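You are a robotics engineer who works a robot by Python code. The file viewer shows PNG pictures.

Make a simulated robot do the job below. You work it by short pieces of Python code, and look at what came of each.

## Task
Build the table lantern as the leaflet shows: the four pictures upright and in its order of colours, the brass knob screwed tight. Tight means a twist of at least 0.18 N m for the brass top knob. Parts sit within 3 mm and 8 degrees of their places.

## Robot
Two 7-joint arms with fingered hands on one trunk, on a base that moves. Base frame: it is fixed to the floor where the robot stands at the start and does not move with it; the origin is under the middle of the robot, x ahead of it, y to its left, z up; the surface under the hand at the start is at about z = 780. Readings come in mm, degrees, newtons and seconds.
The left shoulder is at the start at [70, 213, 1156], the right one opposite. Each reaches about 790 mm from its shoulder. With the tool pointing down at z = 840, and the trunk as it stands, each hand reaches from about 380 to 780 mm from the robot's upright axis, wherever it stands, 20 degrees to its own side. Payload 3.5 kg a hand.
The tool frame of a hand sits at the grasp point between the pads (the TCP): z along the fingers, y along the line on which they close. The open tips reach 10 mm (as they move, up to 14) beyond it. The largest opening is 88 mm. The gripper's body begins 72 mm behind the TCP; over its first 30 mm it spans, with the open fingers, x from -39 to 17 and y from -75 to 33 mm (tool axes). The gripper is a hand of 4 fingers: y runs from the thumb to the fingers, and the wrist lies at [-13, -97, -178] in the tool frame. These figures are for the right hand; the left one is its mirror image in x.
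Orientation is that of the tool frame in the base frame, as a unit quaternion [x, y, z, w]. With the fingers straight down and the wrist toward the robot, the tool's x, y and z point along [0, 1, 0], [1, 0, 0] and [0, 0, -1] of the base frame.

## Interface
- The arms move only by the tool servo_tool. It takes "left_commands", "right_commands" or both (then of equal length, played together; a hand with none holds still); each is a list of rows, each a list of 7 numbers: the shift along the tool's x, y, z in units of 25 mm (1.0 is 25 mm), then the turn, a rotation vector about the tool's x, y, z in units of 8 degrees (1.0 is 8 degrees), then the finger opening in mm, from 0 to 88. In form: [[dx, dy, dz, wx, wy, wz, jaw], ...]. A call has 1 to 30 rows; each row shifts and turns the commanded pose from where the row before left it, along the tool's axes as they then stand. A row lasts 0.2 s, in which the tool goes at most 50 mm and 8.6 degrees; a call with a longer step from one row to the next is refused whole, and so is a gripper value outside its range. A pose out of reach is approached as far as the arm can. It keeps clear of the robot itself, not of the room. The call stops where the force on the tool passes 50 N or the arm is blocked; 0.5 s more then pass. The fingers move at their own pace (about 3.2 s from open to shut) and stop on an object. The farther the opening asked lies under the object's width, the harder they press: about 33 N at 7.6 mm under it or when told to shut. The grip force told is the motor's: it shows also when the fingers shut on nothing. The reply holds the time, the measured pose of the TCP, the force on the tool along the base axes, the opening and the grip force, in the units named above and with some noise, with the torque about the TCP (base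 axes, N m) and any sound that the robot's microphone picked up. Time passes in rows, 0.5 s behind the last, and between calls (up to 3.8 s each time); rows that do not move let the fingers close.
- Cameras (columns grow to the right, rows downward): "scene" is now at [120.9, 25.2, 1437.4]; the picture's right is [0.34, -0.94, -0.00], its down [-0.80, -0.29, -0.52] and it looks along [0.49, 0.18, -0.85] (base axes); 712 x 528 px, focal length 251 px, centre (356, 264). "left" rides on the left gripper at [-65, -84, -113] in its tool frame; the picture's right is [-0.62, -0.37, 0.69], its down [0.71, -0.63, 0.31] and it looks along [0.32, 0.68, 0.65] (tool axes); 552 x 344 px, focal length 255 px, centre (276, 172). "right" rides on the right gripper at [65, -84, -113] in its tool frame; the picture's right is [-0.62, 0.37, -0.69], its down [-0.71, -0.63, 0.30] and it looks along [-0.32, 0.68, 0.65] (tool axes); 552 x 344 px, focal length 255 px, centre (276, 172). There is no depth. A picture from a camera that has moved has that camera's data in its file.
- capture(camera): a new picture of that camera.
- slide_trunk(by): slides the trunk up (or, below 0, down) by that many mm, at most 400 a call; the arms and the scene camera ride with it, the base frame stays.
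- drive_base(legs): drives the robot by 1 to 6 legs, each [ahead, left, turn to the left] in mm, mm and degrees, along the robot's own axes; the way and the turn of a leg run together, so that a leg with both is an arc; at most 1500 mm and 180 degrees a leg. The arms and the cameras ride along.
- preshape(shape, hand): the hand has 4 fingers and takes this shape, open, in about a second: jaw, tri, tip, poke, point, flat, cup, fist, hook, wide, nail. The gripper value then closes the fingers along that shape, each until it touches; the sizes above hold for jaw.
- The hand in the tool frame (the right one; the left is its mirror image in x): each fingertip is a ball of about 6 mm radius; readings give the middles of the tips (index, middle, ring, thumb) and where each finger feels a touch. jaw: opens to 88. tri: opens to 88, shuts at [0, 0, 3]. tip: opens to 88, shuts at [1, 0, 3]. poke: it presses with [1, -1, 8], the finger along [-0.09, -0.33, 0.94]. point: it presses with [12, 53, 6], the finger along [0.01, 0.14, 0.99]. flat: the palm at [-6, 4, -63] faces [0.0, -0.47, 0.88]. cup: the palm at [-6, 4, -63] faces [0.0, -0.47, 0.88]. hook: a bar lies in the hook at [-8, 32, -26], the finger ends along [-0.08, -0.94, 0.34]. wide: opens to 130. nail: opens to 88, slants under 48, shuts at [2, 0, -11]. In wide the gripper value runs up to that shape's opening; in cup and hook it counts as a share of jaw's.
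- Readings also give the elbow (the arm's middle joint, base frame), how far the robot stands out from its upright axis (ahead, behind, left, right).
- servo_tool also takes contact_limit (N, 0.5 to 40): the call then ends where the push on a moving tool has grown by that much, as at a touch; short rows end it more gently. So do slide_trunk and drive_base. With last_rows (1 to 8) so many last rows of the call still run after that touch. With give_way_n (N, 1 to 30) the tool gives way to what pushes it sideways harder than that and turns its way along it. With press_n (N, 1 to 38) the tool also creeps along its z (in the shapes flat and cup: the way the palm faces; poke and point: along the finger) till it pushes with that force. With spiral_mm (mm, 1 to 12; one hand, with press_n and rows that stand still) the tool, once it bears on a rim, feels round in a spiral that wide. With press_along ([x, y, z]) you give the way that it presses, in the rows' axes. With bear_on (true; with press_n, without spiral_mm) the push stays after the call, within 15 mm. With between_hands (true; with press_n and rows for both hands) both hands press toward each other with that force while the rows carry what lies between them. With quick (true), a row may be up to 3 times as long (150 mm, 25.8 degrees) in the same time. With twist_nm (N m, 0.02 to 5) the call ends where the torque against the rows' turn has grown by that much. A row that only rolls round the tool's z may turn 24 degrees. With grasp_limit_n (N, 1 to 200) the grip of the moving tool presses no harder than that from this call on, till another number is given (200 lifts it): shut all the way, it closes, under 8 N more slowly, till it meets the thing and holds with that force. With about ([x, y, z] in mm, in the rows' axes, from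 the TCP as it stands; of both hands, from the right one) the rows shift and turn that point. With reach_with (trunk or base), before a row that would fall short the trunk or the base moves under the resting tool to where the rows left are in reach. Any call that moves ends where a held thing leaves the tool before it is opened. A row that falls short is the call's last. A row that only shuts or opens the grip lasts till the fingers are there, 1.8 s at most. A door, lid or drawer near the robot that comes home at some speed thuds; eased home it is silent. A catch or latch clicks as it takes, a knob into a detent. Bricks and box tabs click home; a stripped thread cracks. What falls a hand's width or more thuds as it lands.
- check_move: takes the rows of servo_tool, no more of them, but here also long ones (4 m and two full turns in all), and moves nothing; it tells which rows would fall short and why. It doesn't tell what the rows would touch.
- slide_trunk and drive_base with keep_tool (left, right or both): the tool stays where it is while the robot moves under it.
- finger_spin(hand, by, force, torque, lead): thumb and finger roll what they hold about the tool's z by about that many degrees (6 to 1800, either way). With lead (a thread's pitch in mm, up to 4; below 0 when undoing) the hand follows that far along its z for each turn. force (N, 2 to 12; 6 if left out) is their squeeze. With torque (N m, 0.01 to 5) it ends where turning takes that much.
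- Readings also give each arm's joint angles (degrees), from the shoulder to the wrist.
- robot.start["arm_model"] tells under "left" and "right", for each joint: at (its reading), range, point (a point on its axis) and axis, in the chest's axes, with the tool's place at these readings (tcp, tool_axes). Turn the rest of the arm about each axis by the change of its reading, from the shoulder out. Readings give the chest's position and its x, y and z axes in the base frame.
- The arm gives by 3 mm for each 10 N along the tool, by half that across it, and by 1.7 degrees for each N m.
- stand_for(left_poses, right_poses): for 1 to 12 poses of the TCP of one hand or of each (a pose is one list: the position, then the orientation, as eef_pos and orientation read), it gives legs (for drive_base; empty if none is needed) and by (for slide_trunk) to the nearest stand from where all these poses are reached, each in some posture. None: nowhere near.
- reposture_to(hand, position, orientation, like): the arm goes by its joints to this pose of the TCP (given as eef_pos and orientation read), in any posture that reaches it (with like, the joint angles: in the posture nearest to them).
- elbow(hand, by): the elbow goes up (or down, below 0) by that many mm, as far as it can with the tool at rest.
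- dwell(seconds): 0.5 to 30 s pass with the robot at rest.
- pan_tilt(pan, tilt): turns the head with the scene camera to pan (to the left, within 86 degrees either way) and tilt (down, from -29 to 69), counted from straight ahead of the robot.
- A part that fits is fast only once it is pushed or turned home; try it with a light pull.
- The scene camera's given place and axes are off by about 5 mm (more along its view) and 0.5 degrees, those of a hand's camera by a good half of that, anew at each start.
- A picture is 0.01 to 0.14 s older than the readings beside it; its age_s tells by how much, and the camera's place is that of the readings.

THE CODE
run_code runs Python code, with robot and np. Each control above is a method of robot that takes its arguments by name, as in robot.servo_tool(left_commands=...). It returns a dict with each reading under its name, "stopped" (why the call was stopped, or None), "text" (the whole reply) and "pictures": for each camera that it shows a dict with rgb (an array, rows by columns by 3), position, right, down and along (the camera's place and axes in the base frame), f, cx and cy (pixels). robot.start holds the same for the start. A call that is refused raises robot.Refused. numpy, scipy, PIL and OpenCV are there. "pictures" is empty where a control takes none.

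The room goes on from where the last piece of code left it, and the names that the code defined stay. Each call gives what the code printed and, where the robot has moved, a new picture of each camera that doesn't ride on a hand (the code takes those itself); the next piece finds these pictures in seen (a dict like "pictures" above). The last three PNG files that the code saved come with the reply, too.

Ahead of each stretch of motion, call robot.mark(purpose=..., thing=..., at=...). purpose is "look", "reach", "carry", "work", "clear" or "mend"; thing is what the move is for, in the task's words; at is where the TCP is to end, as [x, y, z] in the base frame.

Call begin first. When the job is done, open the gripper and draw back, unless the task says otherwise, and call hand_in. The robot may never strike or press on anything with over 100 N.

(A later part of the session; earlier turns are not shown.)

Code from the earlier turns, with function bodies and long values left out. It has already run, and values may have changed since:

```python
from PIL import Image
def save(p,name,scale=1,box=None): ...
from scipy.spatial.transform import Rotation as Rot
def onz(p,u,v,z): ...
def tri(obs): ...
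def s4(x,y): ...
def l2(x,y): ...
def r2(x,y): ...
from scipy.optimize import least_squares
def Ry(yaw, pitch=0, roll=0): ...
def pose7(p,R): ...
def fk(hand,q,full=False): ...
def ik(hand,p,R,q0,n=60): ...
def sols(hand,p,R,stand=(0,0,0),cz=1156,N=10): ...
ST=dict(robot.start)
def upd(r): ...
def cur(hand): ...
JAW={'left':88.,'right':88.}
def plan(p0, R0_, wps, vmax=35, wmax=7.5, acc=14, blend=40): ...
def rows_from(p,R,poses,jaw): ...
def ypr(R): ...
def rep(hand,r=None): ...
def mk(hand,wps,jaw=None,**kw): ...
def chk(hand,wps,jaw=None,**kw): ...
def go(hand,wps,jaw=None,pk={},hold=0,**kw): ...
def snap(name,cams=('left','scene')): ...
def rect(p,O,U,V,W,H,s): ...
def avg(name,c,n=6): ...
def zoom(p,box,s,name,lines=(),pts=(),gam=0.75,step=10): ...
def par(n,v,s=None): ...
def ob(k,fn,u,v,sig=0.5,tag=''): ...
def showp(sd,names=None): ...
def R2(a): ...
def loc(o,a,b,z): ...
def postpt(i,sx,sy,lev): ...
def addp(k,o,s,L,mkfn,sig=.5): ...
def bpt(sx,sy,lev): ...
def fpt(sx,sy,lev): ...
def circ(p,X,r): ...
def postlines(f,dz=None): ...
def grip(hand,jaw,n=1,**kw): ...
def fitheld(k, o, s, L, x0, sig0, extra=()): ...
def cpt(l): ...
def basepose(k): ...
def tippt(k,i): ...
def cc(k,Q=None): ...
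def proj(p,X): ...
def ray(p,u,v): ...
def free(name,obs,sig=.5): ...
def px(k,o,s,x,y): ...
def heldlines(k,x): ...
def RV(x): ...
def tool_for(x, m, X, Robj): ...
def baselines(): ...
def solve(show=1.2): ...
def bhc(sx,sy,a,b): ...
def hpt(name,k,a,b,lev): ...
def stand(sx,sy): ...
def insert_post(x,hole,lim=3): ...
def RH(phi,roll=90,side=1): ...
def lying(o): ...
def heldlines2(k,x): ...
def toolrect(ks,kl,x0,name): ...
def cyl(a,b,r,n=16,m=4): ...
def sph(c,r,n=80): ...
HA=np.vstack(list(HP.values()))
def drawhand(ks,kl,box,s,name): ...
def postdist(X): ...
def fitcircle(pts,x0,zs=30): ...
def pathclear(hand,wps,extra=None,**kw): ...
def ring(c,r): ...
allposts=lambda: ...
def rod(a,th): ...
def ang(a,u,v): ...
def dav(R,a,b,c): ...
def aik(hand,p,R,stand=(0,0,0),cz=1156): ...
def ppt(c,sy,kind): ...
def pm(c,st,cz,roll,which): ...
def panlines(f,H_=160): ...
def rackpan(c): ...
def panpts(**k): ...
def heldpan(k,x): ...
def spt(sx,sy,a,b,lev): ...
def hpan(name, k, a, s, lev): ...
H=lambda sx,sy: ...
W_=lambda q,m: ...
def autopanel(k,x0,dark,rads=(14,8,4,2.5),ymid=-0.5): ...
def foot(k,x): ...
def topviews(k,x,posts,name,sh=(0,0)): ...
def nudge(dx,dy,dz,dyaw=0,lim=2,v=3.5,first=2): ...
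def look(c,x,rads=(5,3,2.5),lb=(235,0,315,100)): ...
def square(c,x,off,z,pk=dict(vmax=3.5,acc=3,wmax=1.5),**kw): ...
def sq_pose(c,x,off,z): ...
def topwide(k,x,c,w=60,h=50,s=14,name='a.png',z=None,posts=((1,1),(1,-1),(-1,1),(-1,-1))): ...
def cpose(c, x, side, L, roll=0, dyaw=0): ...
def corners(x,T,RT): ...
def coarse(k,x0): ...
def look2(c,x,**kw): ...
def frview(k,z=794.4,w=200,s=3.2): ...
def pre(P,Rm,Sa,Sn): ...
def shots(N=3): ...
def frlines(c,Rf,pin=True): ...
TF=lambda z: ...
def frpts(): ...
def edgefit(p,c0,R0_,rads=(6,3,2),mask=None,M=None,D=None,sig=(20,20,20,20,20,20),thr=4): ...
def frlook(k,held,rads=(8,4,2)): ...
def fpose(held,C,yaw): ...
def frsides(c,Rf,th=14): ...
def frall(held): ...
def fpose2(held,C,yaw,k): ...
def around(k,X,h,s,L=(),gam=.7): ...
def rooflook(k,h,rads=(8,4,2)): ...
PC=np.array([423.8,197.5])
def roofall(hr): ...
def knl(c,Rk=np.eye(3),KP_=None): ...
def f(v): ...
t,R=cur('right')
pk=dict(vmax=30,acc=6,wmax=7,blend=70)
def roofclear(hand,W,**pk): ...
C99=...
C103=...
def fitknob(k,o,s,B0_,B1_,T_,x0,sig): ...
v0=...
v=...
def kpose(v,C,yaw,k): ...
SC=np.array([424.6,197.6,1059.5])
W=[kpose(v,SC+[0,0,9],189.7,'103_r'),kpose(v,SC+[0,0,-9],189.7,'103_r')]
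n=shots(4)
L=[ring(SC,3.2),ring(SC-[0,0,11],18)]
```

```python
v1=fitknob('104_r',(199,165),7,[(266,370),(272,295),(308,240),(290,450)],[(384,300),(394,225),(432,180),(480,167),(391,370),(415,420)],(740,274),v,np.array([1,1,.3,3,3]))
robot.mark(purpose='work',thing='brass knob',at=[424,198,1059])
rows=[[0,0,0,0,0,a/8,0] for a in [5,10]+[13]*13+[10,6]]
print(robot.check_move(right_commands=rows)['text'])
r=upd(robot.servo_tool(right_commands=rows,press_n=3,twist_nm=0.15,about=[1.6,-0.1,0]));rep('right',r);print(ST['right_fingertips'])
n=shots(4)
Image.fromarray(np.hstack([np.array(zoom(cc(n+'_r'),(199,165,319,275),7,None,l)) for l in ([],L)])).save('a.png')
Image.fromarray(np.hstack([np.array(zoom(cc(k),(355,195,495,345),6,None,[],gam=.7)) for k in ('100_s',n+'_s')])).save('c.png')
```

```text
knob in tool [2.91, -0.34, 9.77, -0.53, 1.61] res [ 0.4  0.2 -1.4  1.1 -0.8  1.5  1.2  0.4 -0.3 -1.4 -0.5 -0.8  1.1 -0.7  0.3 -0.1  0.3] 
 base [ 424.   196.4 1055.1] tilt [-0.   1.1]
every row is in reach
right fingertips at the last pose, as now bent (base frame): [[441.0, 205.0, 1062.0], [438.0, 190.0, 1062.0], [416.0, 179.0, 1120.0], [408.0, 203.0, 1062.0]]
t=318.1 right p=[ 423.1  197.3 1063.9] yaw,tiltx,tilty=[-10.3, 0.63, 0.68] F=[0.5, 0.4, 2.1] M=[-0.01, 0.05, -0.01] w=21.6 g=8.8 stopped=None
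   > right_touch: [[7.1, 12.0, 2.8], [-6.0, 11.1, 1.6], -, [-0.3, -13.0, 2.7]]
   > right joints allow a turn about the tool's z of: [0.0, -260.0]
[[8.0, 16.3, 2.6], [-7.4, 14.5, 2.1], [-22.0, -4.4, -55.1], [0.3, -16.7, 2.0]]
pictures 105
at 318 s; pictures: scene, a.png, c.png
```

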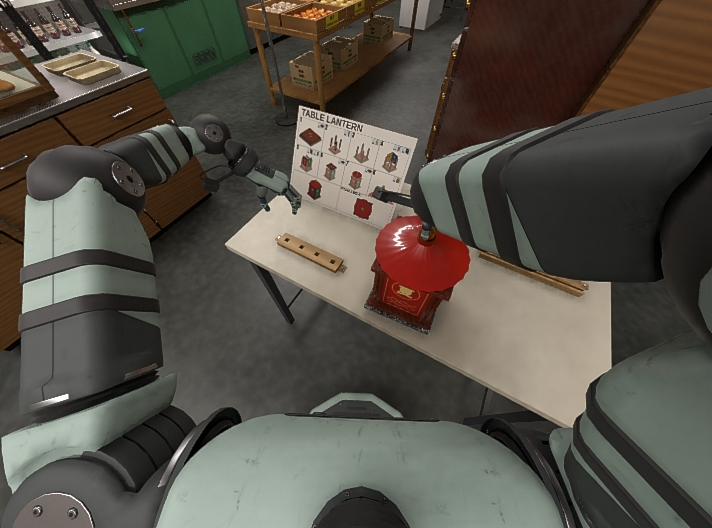

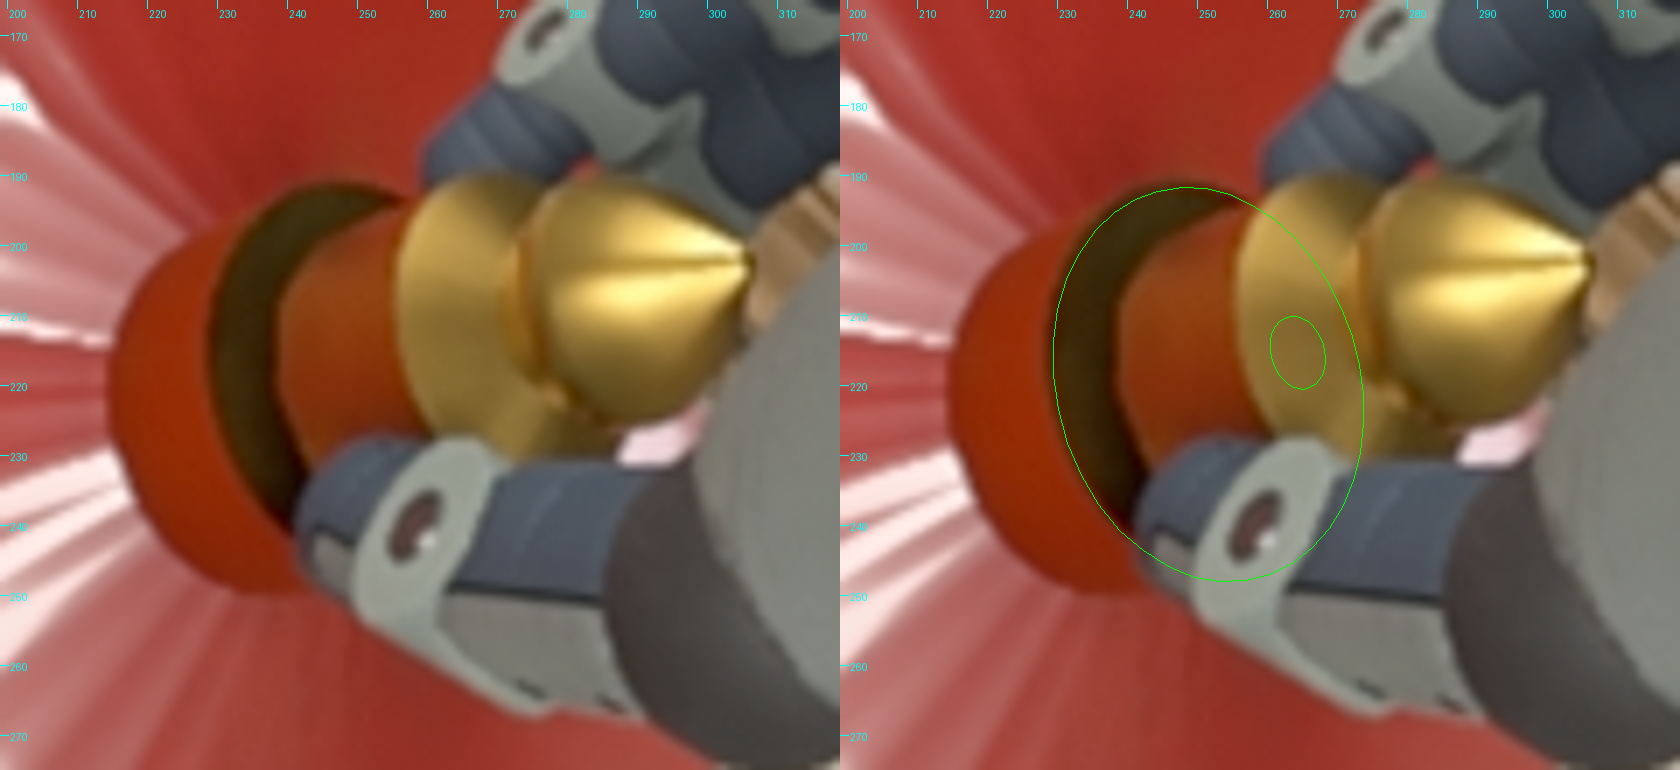

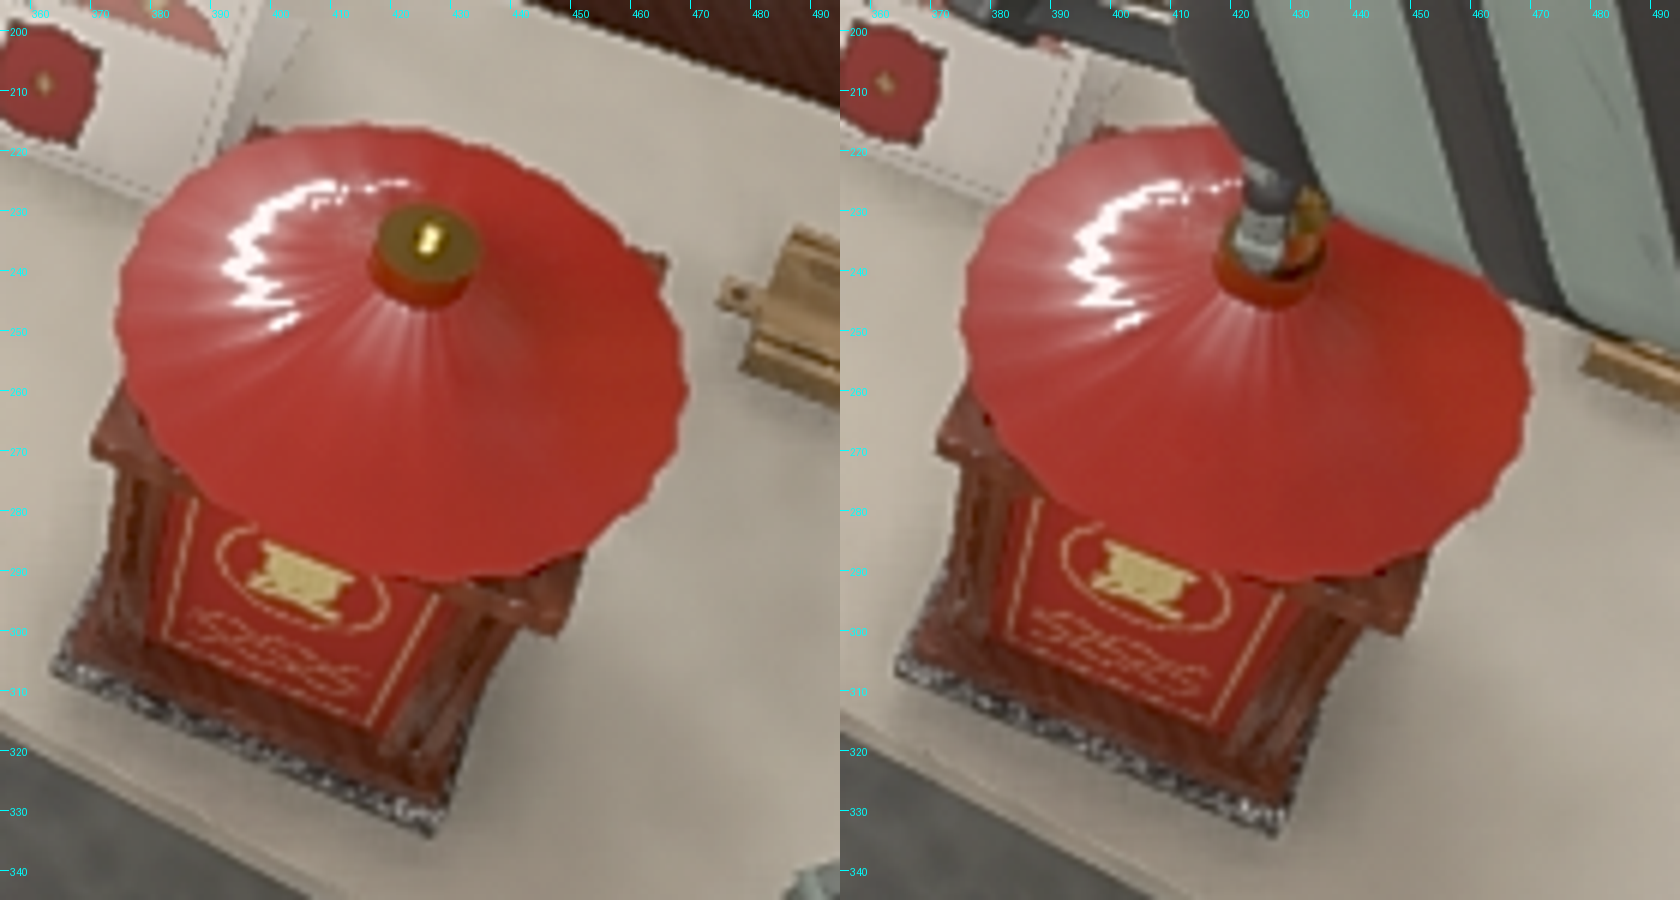

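```python
AX=np.array([423.7,197.8])
def rewind(yaw1,z,lim=9):
    t,R=cur('right');y0=ypr(R)[0];d=(yaw1-y0)%360
    e=R.T@(np.r_[AX,z]-t);w=np.degrees(Rot.from_matrix(R.T@Ry(y0+6)).as_rotvec())
    m=int(np.ceil((d-6-14-8)/22));a=(d-6-14-8)/m
    rows=[[0,0,0,0,0,0,40],[*(e/25),*(w/8),40]]+[[0,0,0,0,0,-q/8,40] for q in [14]+[a]*m+[8]]
    tx=robot.check_move(right_commands=rows)['text'];assert 'every row is in reach' in tx,tx
    JAW['right']=40;r=upd(robot.servo_tool(right_commands=rows));rep('right',r)
    t,R=cur('right');e=R.T@(np.r_[AX,z]-t);e*=0.6*(np.linalg.norm(e)>1.5)
    JAW['right']=0;r=upd(robot.servo_tool(right_commands=[[*(e/25),0,0,0,0]]+[[0,0,0,0,0,0,0]]*(6 if e.any() else 2),grasp_limit_n=lim));rep('right',r)
def turn(deg,tw=0.08,v=16,**kw):
    m=int(np.ceil((deg-24)/v));rows=[[0,0,0,0,0,a/8,0] for a in [5,11]+[(deg-24)/m]*m+[8]]
    r=upd(robot.servo_tool(right_commands=rows,press_n=2,twist_nm=tw,about=[0.3,0,0],**kw));rep('right',r);print(ST['right_fingertips']);return r
def kview(k0=None):
    n=shots(4)
    Image.fromarray(np.hstack([np.array(zoom(cc(k),(199,165,319,275),7,None)) for k in ([k0+'_r'] if k0 else [])+[n+'_r']])).save('a.png')
    Image.fromarray(np.hstack([np.array(zoom(cc(k),(355,195,495,345),6,None,[],gam=.7)) for k in ('100_s',n+'_s')])).save('c.png')
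    Image.fromarray(np.hstack([np.array(zoom(cc(k),(190,0,370,140),4,None,[],gam=.7)) for k in ('100_l',n+'_l')])).save('b.png')
    return n
rewind(220,1064);n0=shots(3)
r=turn(220);n=kview(n0)
```

```text
t=322.4 right p=[ 425.2  196.2 1062.4] yaw,tiltx,tilty=[-139.65, -0.41, -0.06] F=[0.3, -0.3, -0.4] M=[-0.01, -0.03, -0.01] w=38.9 g=0.1 stopped=None
   > right joints allow a turn about the tool's z of: [260.0, -30.0]
t=324.2 right p=[ 422.8  197.3 1062.6] yaw,tiltx,tilty=[-139.8, -0.56, -0.12] F=[1.3, 1.1, -0.4] M=[0.01, 0.0, 0.0] w=21.6 g=7.5 stopped=None
   > left_mean force: [0.07, -0.09, -0.31]
   > right_mean force: [0.16, 0.48, 0.19]
   > right_touch: [[6.7, 12.4, 2.3], [-4.6, 10.5, 2.9], -, [-0.5, -13.8, 3.1]]
   > right joints allow a turn about the tool's z of: [270.0, -30.0]
pictures 106
t=327.9 right p=[ 423.5  197.2 1061.5] yaw,tiltx,tilty=[0.0, 0.0, 0.16] F=[1.1, 0.0, 1.2] M=[0.03, -0.02, 0.04] w=19.4 g=9.4 stopped=None
   > right_touch: [[7.3, 11.9, 2.6], [-5.6, 10.7, 3.2], -, [0.4, -12.5, 3.2]]
   > right joints allow a turn about the tool's z of: [40.0, -250.0]
[[8.2, 16.4, 2.8], [-7.7, 14.1, 3.1], [-21.6, -2.9, -54.9], [-0.5, -16.9, 3.2]]
pictures 107
at 328 s; pictures: scene, a.png, c.png, b.png
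```

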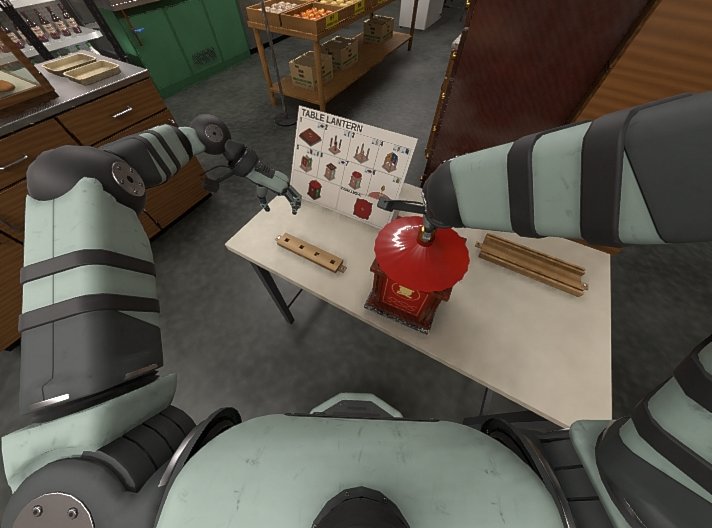

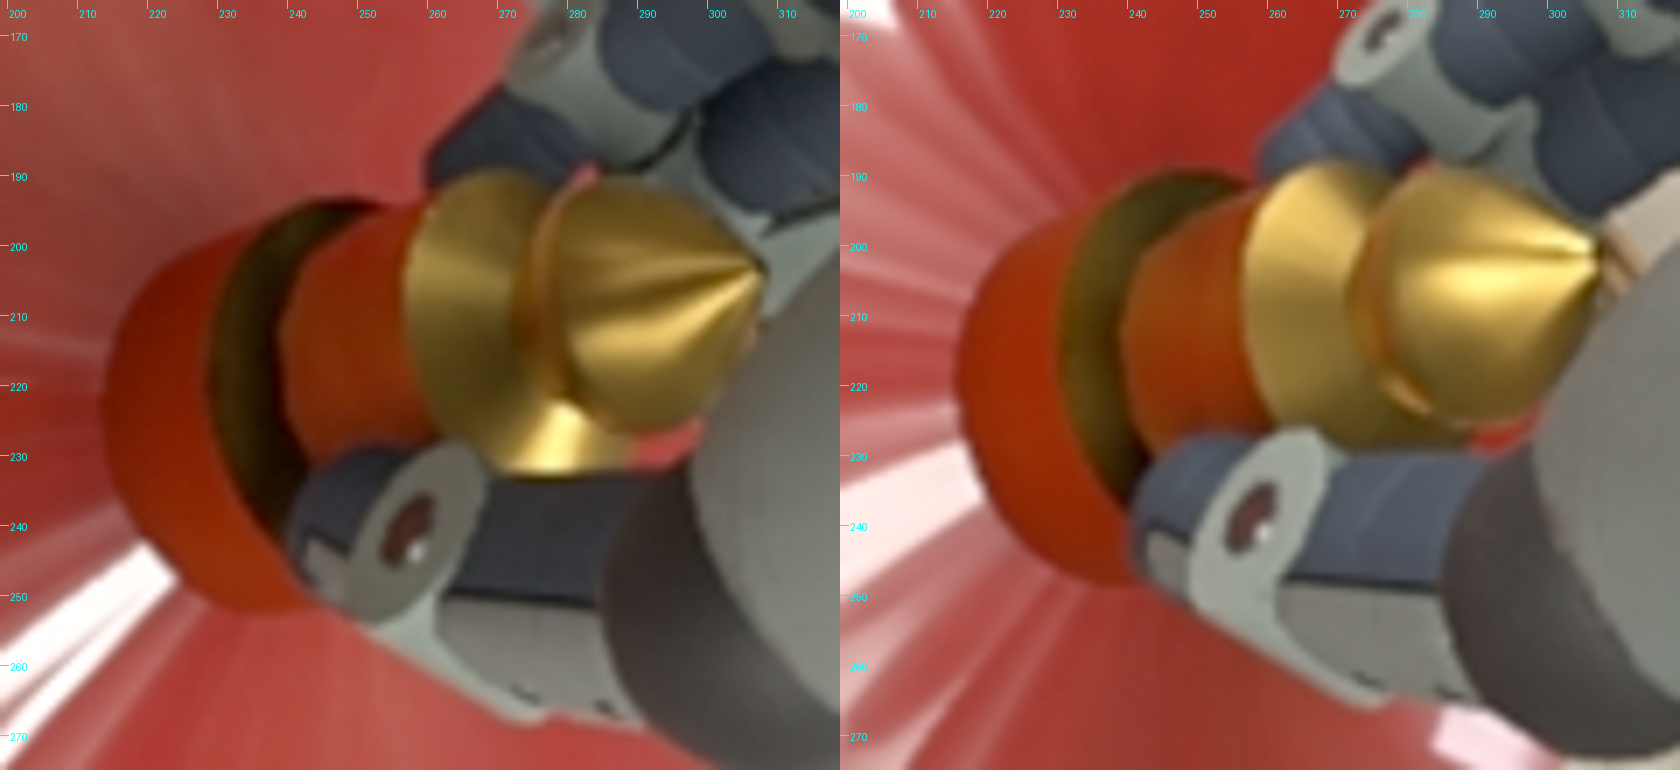

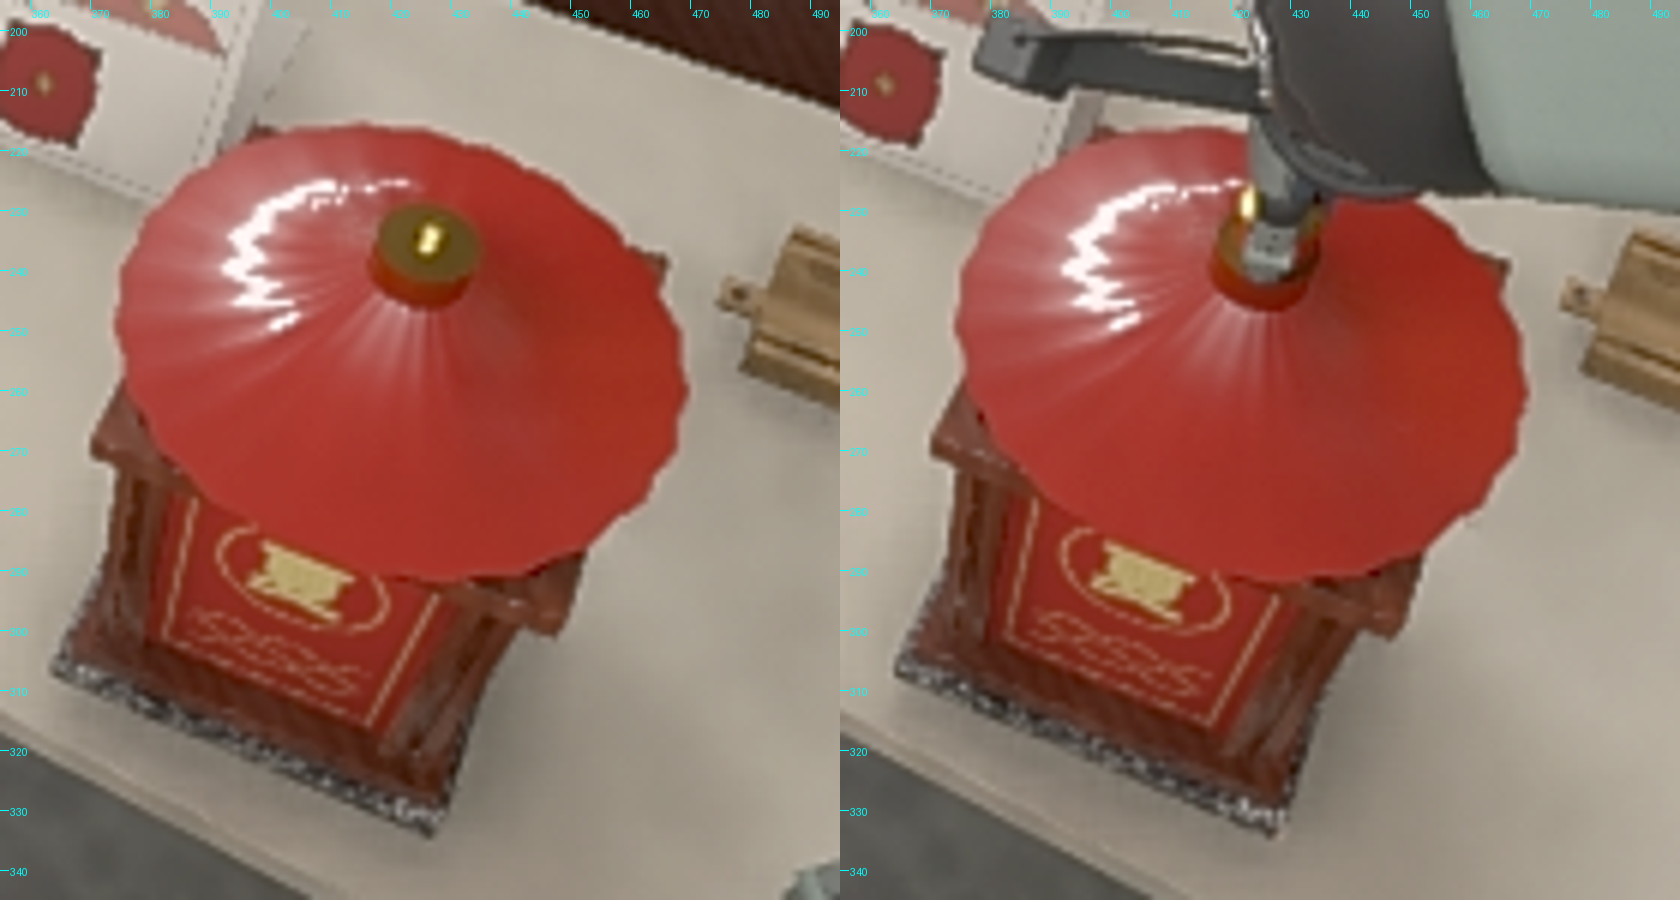

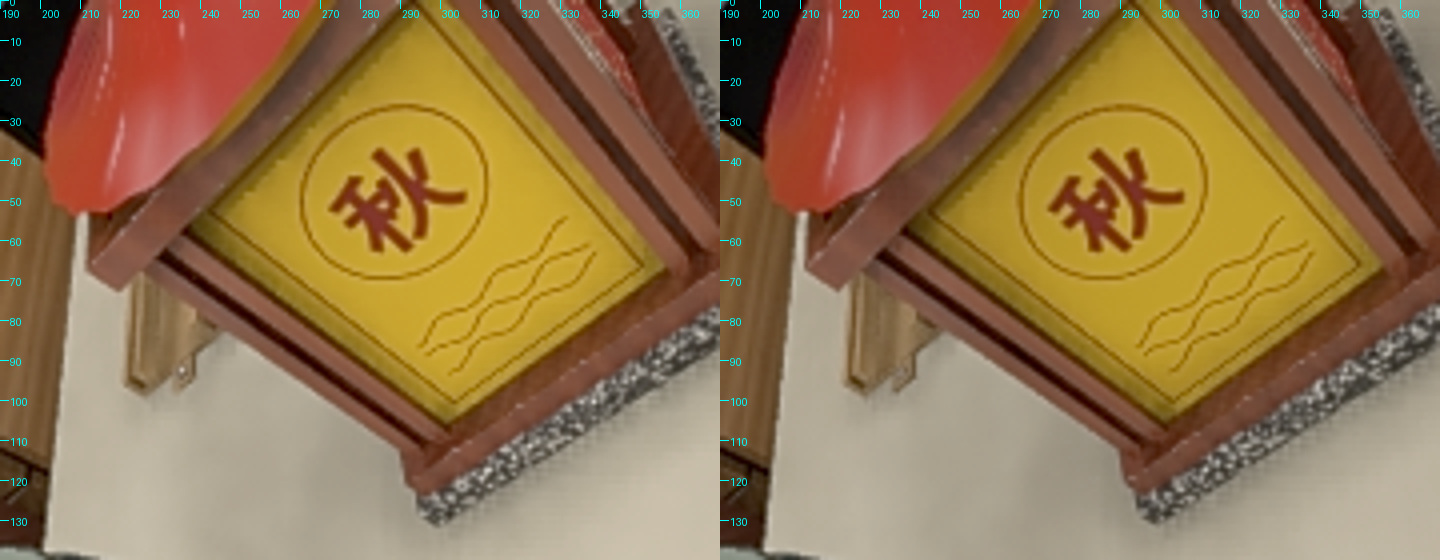

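```python
for z in (1063,1062.3):
    rewind(222,z)
    r=turn(225)
    if r['stopped']: break
n=kview(n)
```

```text
t=332.2 right p=[ 424.5  197.2 1061.8] yaw,tiltx,tilty=[-137.8, -0.62, 0.02] F=[-0.4, -0.7, -0.6] M=[0.02, 0.01, -0.01] w=39.2 g=0.0 stopped=None
   > right joints allow a turn about the tool's z of: [270.0, -30.0]
t=335.4 right p=[ 423.4  196.8 1063. ] yaw,tiltx,tilty=[-137.75, -0.47, 0.08] F=[-0.4, -0.3, 0.8] M=[0.03, -0.01, 0.02] w=19.8 g=6.8 stopped=None
   > left_mean force: [-0.09, 0.03, 0.07]
   > right_mean force: [-0.06, 0.81, 0.12]
   > right_touch: [[7.7, 10.9, 2.8], [-4.5, 10.3, 3.3], -, [1.3, -13.3, 3.2]]
   > right joints allow a turn about the tool's z of: [270.0, -30.0]
t=339.1 right p=[ 422.9  195.8 1062.7] yaw,tiltx,tilty=[-2.76, -0.33, -0.15] F=[1.1, 0.6, 0.5] M=[-0.03, 0.0, 0.06] w=19.5 g=6.2 stopped=None
   > right_touch: [[6.1, 12.1, 2.6], [-5.2, 11.0, 2.2], -, [1.3, -14.4, 2.2]]
   > right joints allow a turn about the tool's z of: [40.0, -260.0]
[[7.6, 14.9, 3.0], [-6.6, 15.3, 3.2], [-20.5, -3.3, -55.3], [-0.5, -17.6, 3.1]]
t=343.1 right p=[ 425.7  198.1 1062.1] yaw,tiltx,tilty=[-137.8, -0.01, 0.26] F=[-0.1, -0.1, 0.3] M=[-0.01, 0.02, 0.02] w=39.8 g=0.1 stopped=None
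   > right joints allow a turn about the tool's z of: [270.0, -30.0]
t=345.0 right p=[ 423.4  198.9 1060.1] yaw,tiltx,tilty=[-138.05, -0.1, 0.05] F=[0.7, 0.7, -0.1] M=[0.01, -0.02, 0.02] w=18.3 g=7.3 stopped=None
   > left_mean force: [0.13, 0.03, -0.1]
   > right_mean force: [0.2, -0.16, 0.58]
   > right_touch: [[6.1, 11.7, 4.4], [-5.2, 12.4, 3.0], -, [0.4, -12.8, 3.1]]
   > right joints allow a turn about the tool's z of: [270.0, -30.0]
t=348.7 right p=[ 422.8  196.9 1059.7] yaw,tiltx,tilty=[-3.16, -0.15, 0.33] F=[-0.5, 0.9, 1.4] M=[0.01, -0.02, 0.05] w=18.8 g=9.0 stopped=None
   > right_touch: [[6.0, 11.6, 3.8], [-5.6, 11.6, 4.0], -, [0.7, -13.3, 2.0]]
   > right joints allow a turn about the tool's z of: [40.0, -260.0]
[[6.2, 15.8, 4.7], [-7.1, 14.7, 4.6], [-20.6, -3.5, -54.5], [-0.5, -17.1, 1.7]]
pictures 108
at 349 s; pictures: scene, a.png, c.png, b.png
```

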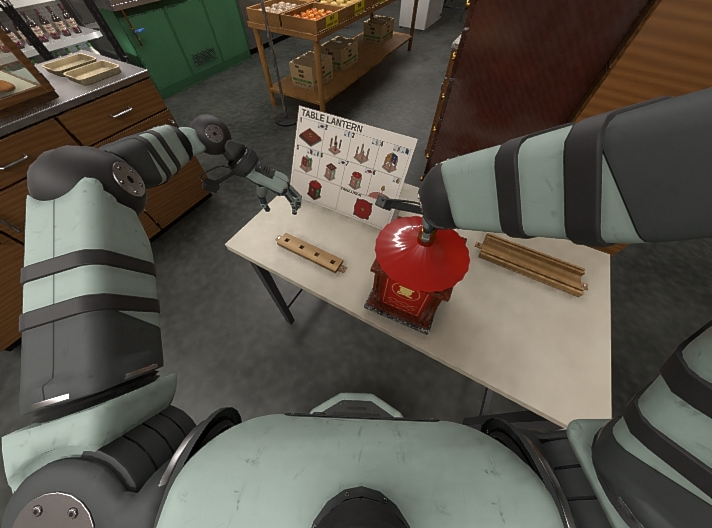

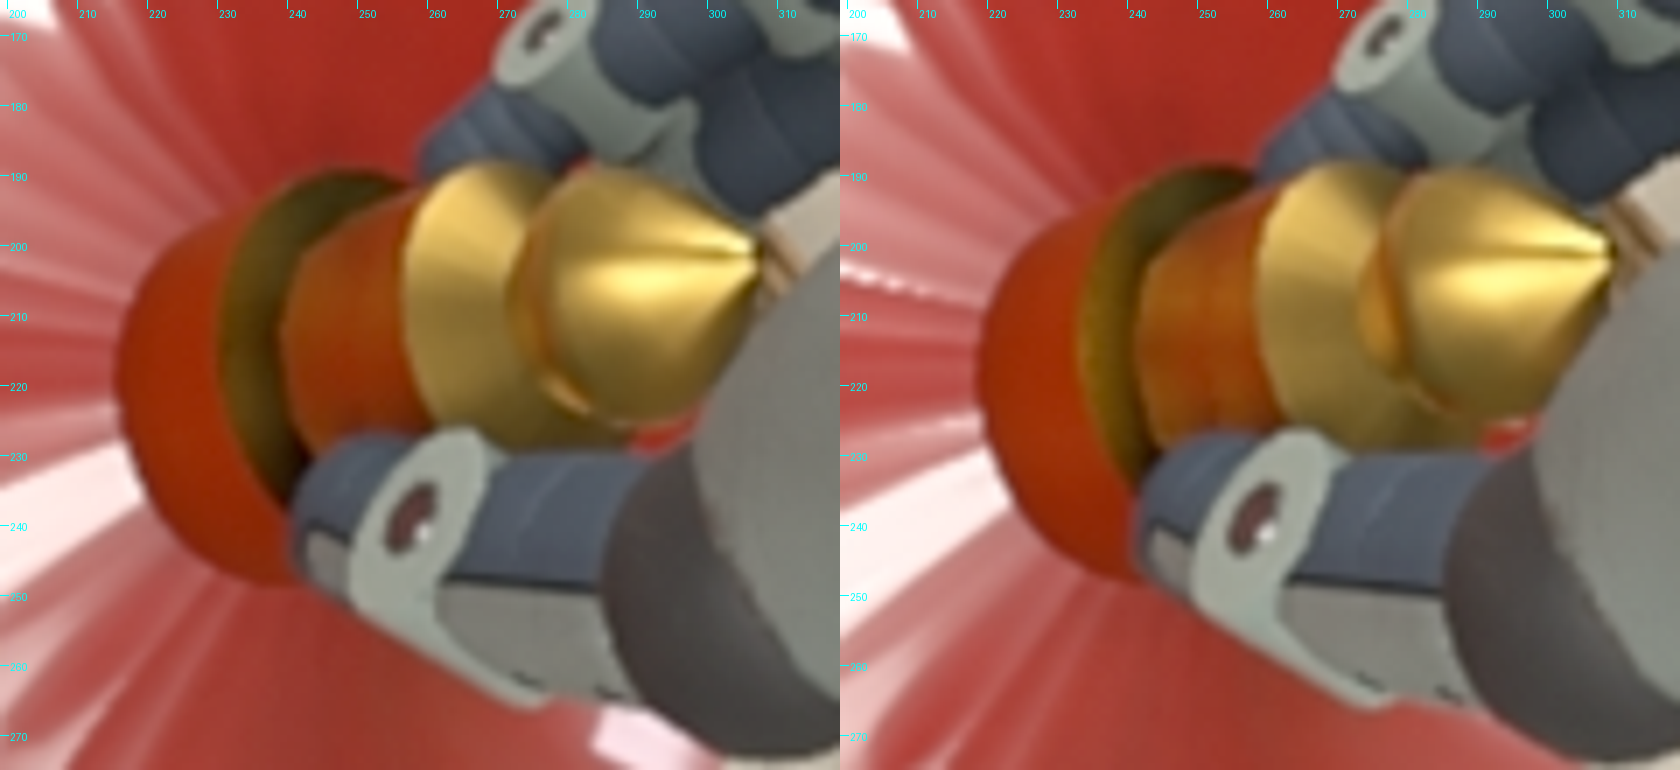

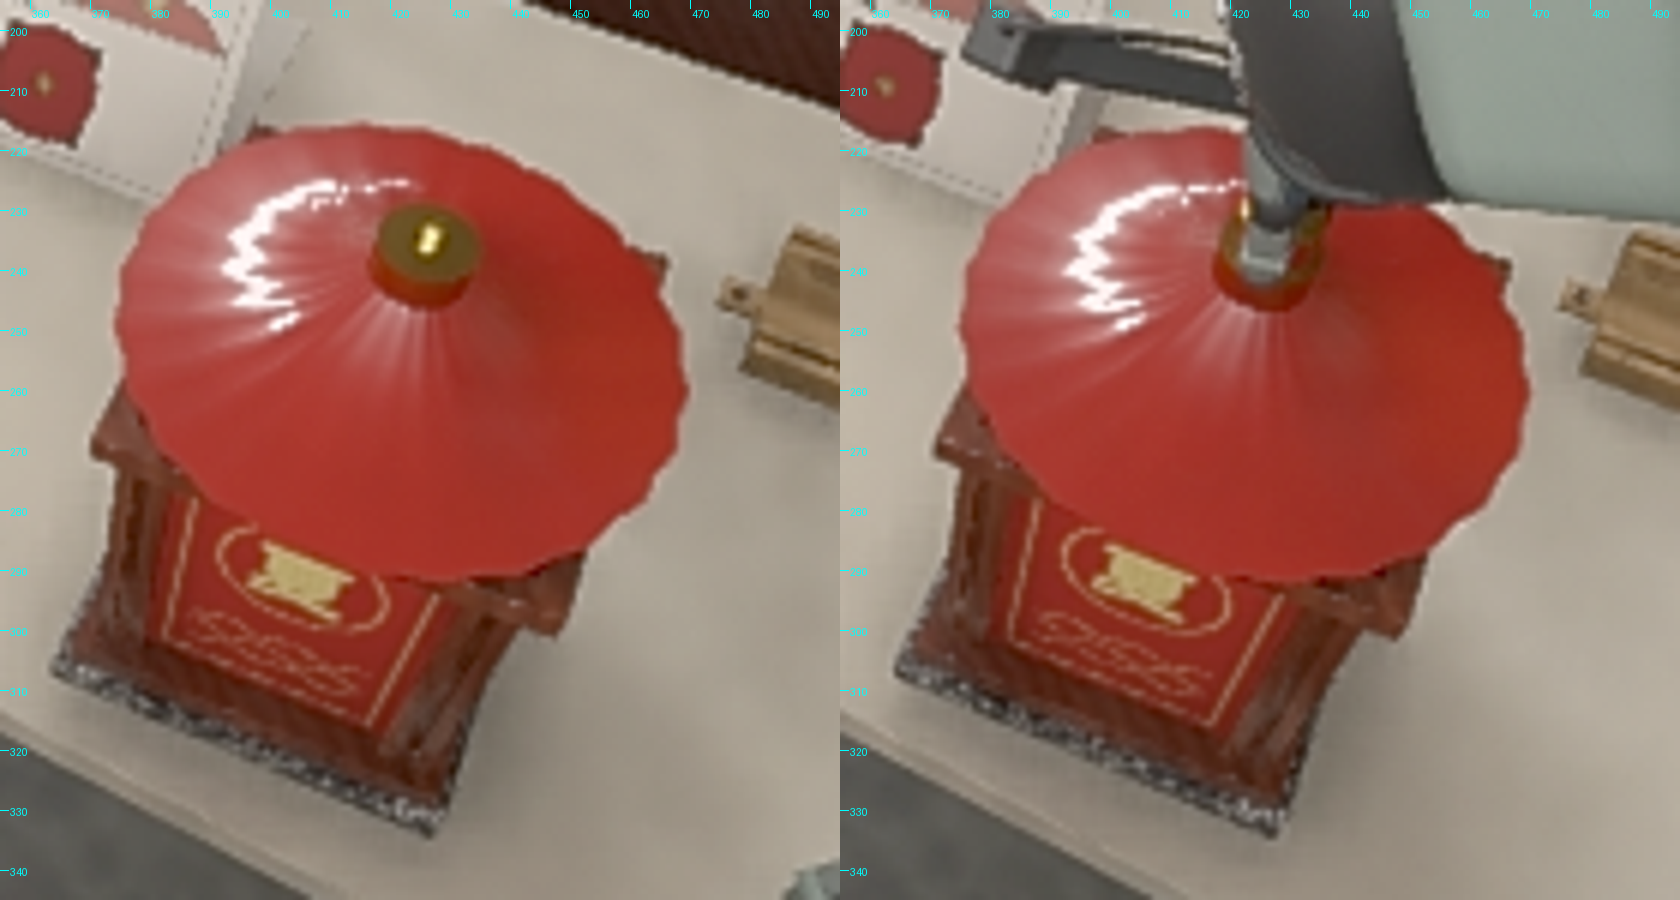

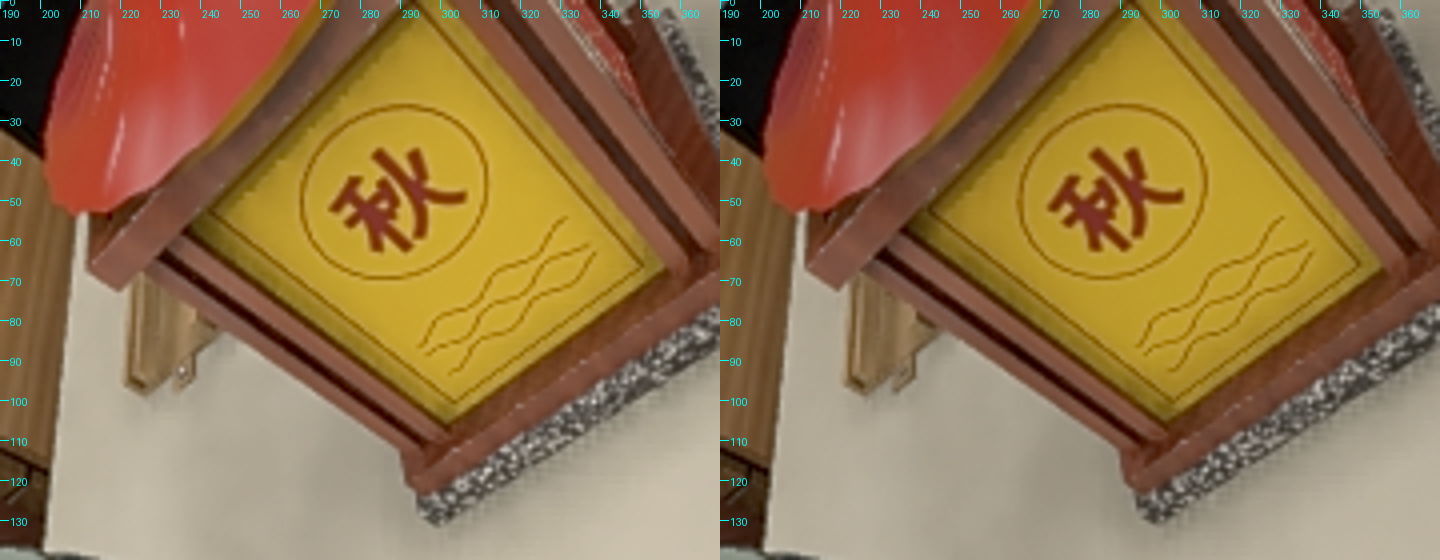

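```python
def gapfit(k,col,ringp,T_,off=0):
    p=cc(k);g=lambda a,b,z:onz(p,199+(a-off)/7,165+b/7,z)[:2]
    def f(v):
        c=v[:2];z=1048.5+v[2]
        return np.r_[[(np.linalg.norm(g(a,b,1048.5)-c)-18.1)/.3 for a,b in col],[(np.linalg.norm(g(a,b,z+14.8)-c)-13.8)/.3 for a,b in ringp],(g(*T_,z+39.3)-c)/.3]
    rr=least_squares(f,[424,198,4]);print(k,np.round(rr.x,2).tolist(),np.round(rr.fun,1))
gapfit('104_r',[(190,360),(205,285),(255,217),(205,455),(250,532)],[(384,300),(394,225),(432,180),(391,370)],(740,274))
gapfit('105_r',[(208,350),(222,265),(275,198),(222,440),(265,505)],[(393,300),(404,225),(442,185),(400,370)],(751,267))
gapfit('106_r',[(207,375),(222,290),(275,220),(222,465),(265,540)],[(403,300),(414,225),(452,182),(410,370)],(764,270))
gapfit('107_r',[(217,340),(232,255),(285,187),(230,425),(270,495)],[(402,295),(413,218),(450,173),(409,365)],(761,258))
gapfit('108_r',[(1077,335),(1092,250),(1143,183),(1090,420),(1125,483)],[(1255,295),(1266,218),(1303,173),(1262,365)],(1615,255),840)
Image.fromarray(np.vstack([np.array(zoom(cc(k),(210,200,315,225),14,None,gam=.6)) for k in ('104_r','105_r','107_r','108_r')])).save('a.png')
```

```text
104_r [423.17, 197.42, 5.65] [-0.4 -1.1 -2.   0.4  0.9 -0.3  2.4  2.5  0.  -0.6  1.3]
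105_r [424.71, 198.11, 4.78] [-0.2  1.   1.4  0.1 -2.1  0.1  1.3 -0.3  1.7 -1.4 -3.6]
106_r [423.87, 196.75, 5.55] [-0.7 -1.5 -2.4  0.6  1.3 -0.1  2.4  2.4  0.1 -1.2 -0.1]
107_r [424.72, 199.01, 4.1] [-0.1  0.5  0.8 -0.  -1.2 -0.3  0.8  0.4  1.4 -0.5 -2.5]
108_r [424.58, 198.02, 3.09] [-0.1  0.6  0.9 -0.  -1.4 -0.2  0.6 -0.   1.7 -0.3 -2.4]
at 349 s; pictures: a.png
```

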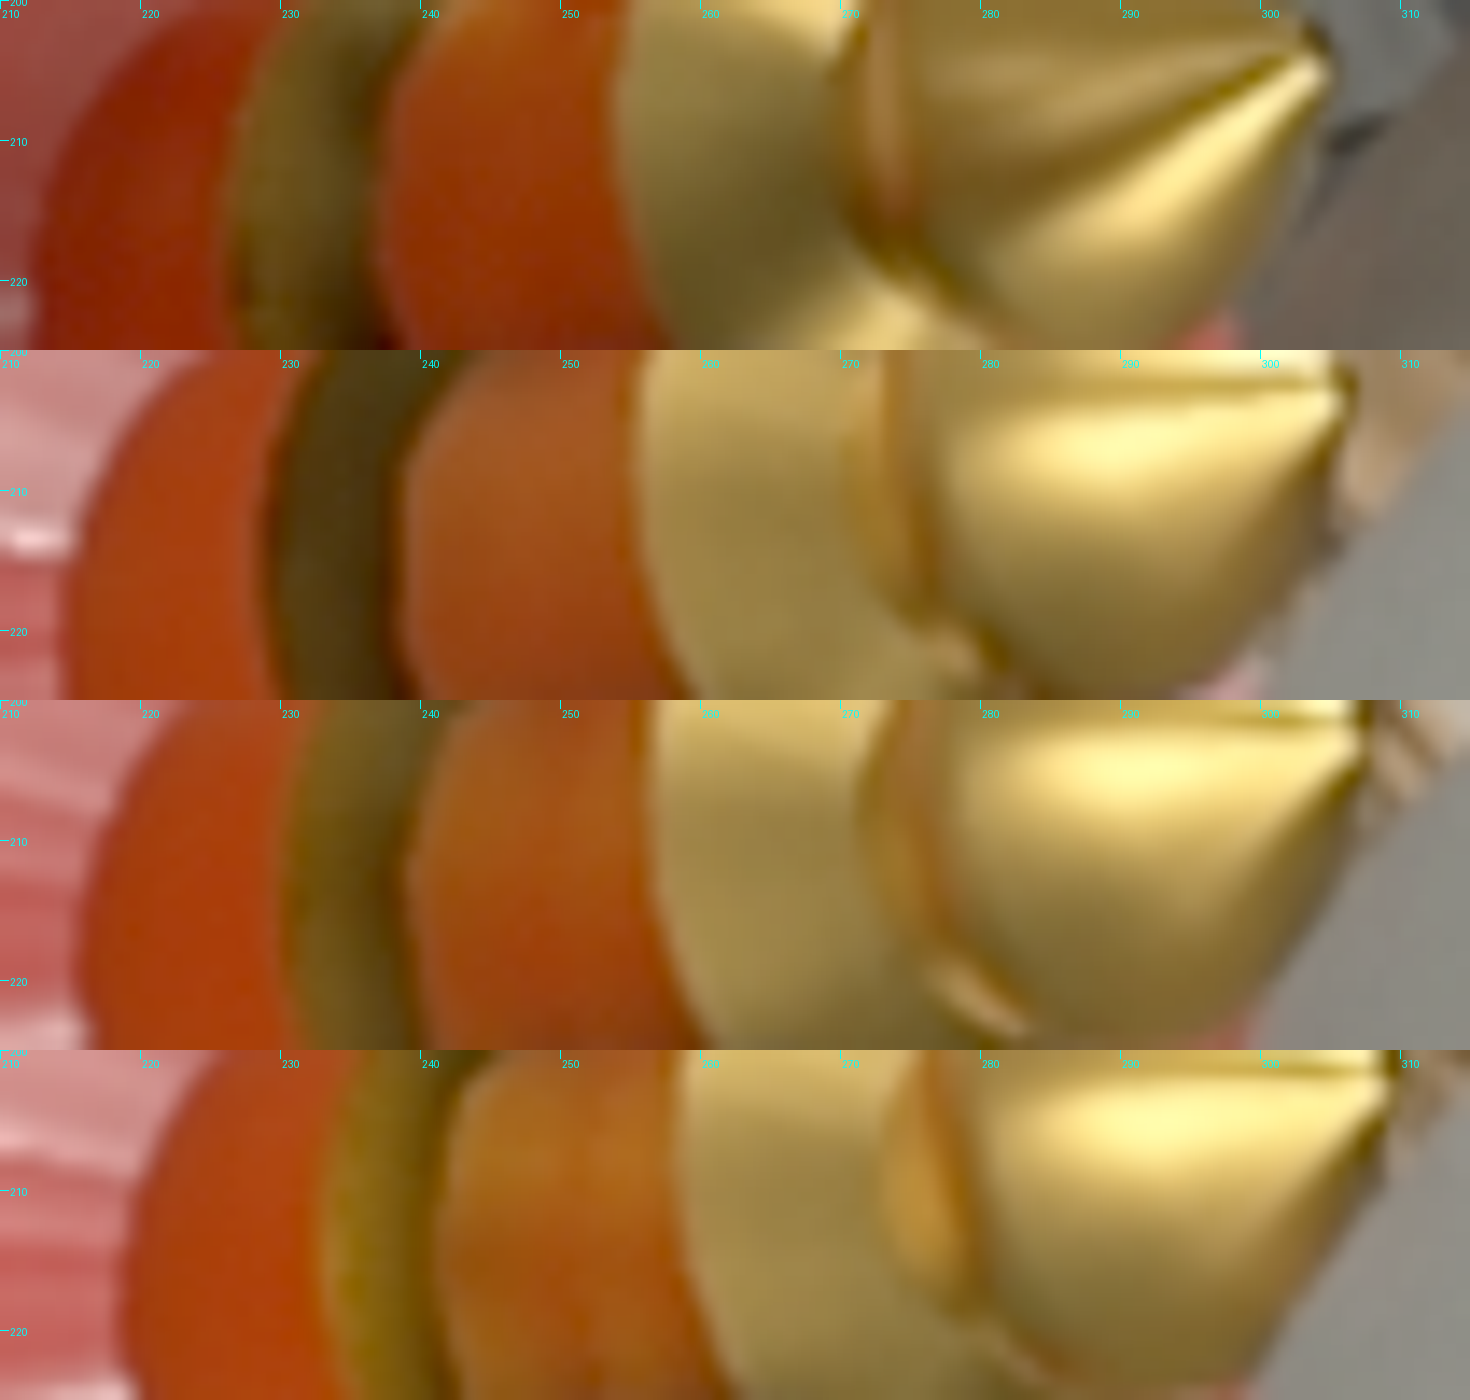

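```python
for z in (1063,1062.5,1062):
    rewind(230,z,10)
    r=turn(235,tw=0.10,v=18)
    if r['stopped']: break
n=kview(n)
```

```text
t=353.2 right p=[ 425.   197.3 1062. ] yaw,tiltx,tilty=[-129.88, -0.04, -0.11] F=[0.3, -0.2, 0.1] M=[0.0, -0.03, 0.0] w=40.2 g=0.0 stopped=None
   > right joints allow a turn about the tool's z of: [280.0, -20.0]
t=355.0 right p=[ 423.   197.3 1062.5] yaw,tiltx,tilty=[-129.99, -0.15, -0.07] F=[-1.5, -1.5, -0.2] M=[0.03, -0.01, -0.03] w=19.6 g=7.7 stopped=None
   > left_mean force: [-0.07, 0.01, -0.29]
   > right_mean force: [-0.75, -0.53, 0.05]
   > right_touch: [[7.5, 11.7, 2.7], [-4.1, 11.4, 2.7], -, [0.5, -13.4, 2.1]]
   > right joints allow a turn about the tool's z of: [280.0, -20.0]
t=358.5 right p=[ 424.   197.2 1061.3] yaw,tiltx,tilty=[-4.78, -0.08, -0.08] F=[0.5, -0.5, 1.1] M=[-0.02, -0.01, 0.02] w=19.0 g=9.8 stopped=None
   > right_touch: [[7.2, 12.3, 2.9], [-5.4, 9.6, 3.5], -, [0.3, -14.3, 1.9]]
   > right joints allow a turn about the tool's z of: [30.0, -260.0]
[[7.3, 15.0, 4.0], [-7.2, 13.9, 3.0], [-20.7, -4.3, -54.8], [0.3, -16.7, 1.9]]
t=362.9 right p=[ 424.6  199.4 1063.5] yaw,tiltx,tilty=[-129.88, 0.15, 0.07] F=[0.6, -0.4, 0.0] M=[-0.03, -0.01, -0.02] w=39.8 g=0.2 stopped=None
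   > right joints allow a turn about the tool's z of: [280.0, -20.0]
t=364.7 right p=[ 422.6  197.2 1060.5] yaw,tiltx,tilty=[-129.99, 0.15, 0.07] F=[0.2, -0.1, -0.3] M=[0.0, 0.01, 0.02] w=20.7 g=9.7 stopped=None
   > left_mean force: [0.03, -0.1, 0.03]
   > right_mean force: [-0.29, -0.39, 0.02]
   > right_touch: [[5.7, 12.8, 2.4], [-6.1, 11.9, 2.7], -, [1.0, -14.2, 1.8]]
   > right joints allow a turn about the tool's z of: [280.0, -20.0]
t=368.1 right p=[ 422.   196.4 1059.4] yaw,tiltx,tilty=[-5.35, 0.32, -0.02] F=[0.5, 1.3, 0.6] M=[0.01, -0.05, 0.03] w=20.9 g=9.8 stopped=None
   > right_touch: [[4.9, 12.0, 2.2], [-5.4, 11.9, 2.7], -, [0.4, -13.3, 2.2]]
   > right joints allow a turn about the tool's z of: [30.0, -260.0]
[[8.4, 15.1, 2.9], [-6.2, 15.2, 3.2], [-21.8, -4.4, -55.2], [1.4, -17.7, 1.5]]
t=372.4 right p=[ 426.2  199.9 1061.7] yaw,tiltx,tilty=[-129.37, -0.04, -0.11] F=[0.1, 0.5, 1.1] M=[0.05, 0.0, 0.01] w=40.4 g=0.1 stopped=None
   > right joints allow a turn about the tool's z of: [280.0, -20.0]
t=374.2 right p=[ 422.6  198.4 1061.2] yaw,tiltx,tilty=[-129.62, -0.04, -0.11] F=[0.7, -0.4, -0.2] M=[0.01, -0.01, 0.0] w=18.6 g=9.7 stopped=None
   > left_mean force: [-0.16, 0.0, -0.11]
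   > right_mean force: [-0.33, -0.45, 0.13]
   > right_touch: [[5.1, 11.7, 2.8], [-5.5, 10.9, 3.9], -, [-1.2, -13.5, 2.0]]
   > right joints allow a turn about the tool's z of: [280.0, -20.0]
t=377.1 right p=[ 424.7  195.2 1060.9] yaw,tiltx,tilty=[58.57, -0.34, -0.38] F=[-2.0, 1.7, 3.9] M=[0.01, 0.01, 0.14] w=18.6 g=9.8 stopped=stopped in row 13 (right hand): the torque grew by the amount asked; the commanded pose is now the measured one
   > right_touch: [[6.3, 11.4, 3.2], [-5.3, 11.9, 4.3], -, [-0.4, -13.6, 1.5]]
   > right joints allow a turn about the tool's z of: [100.0, -200.0]
   > stopped in row 13 (right hand): the torque grew by the amount asked; the commanded pose is now the measured one
[[7.5, 12.7, 3.1], [-8.5, 15.0, 3.3], [-21.6, -3.8, -55.2], [0.3, -17.7, 2.4]]
pictures 109
at 378 s; pictures: scene, a.png, c.png, b.png
```

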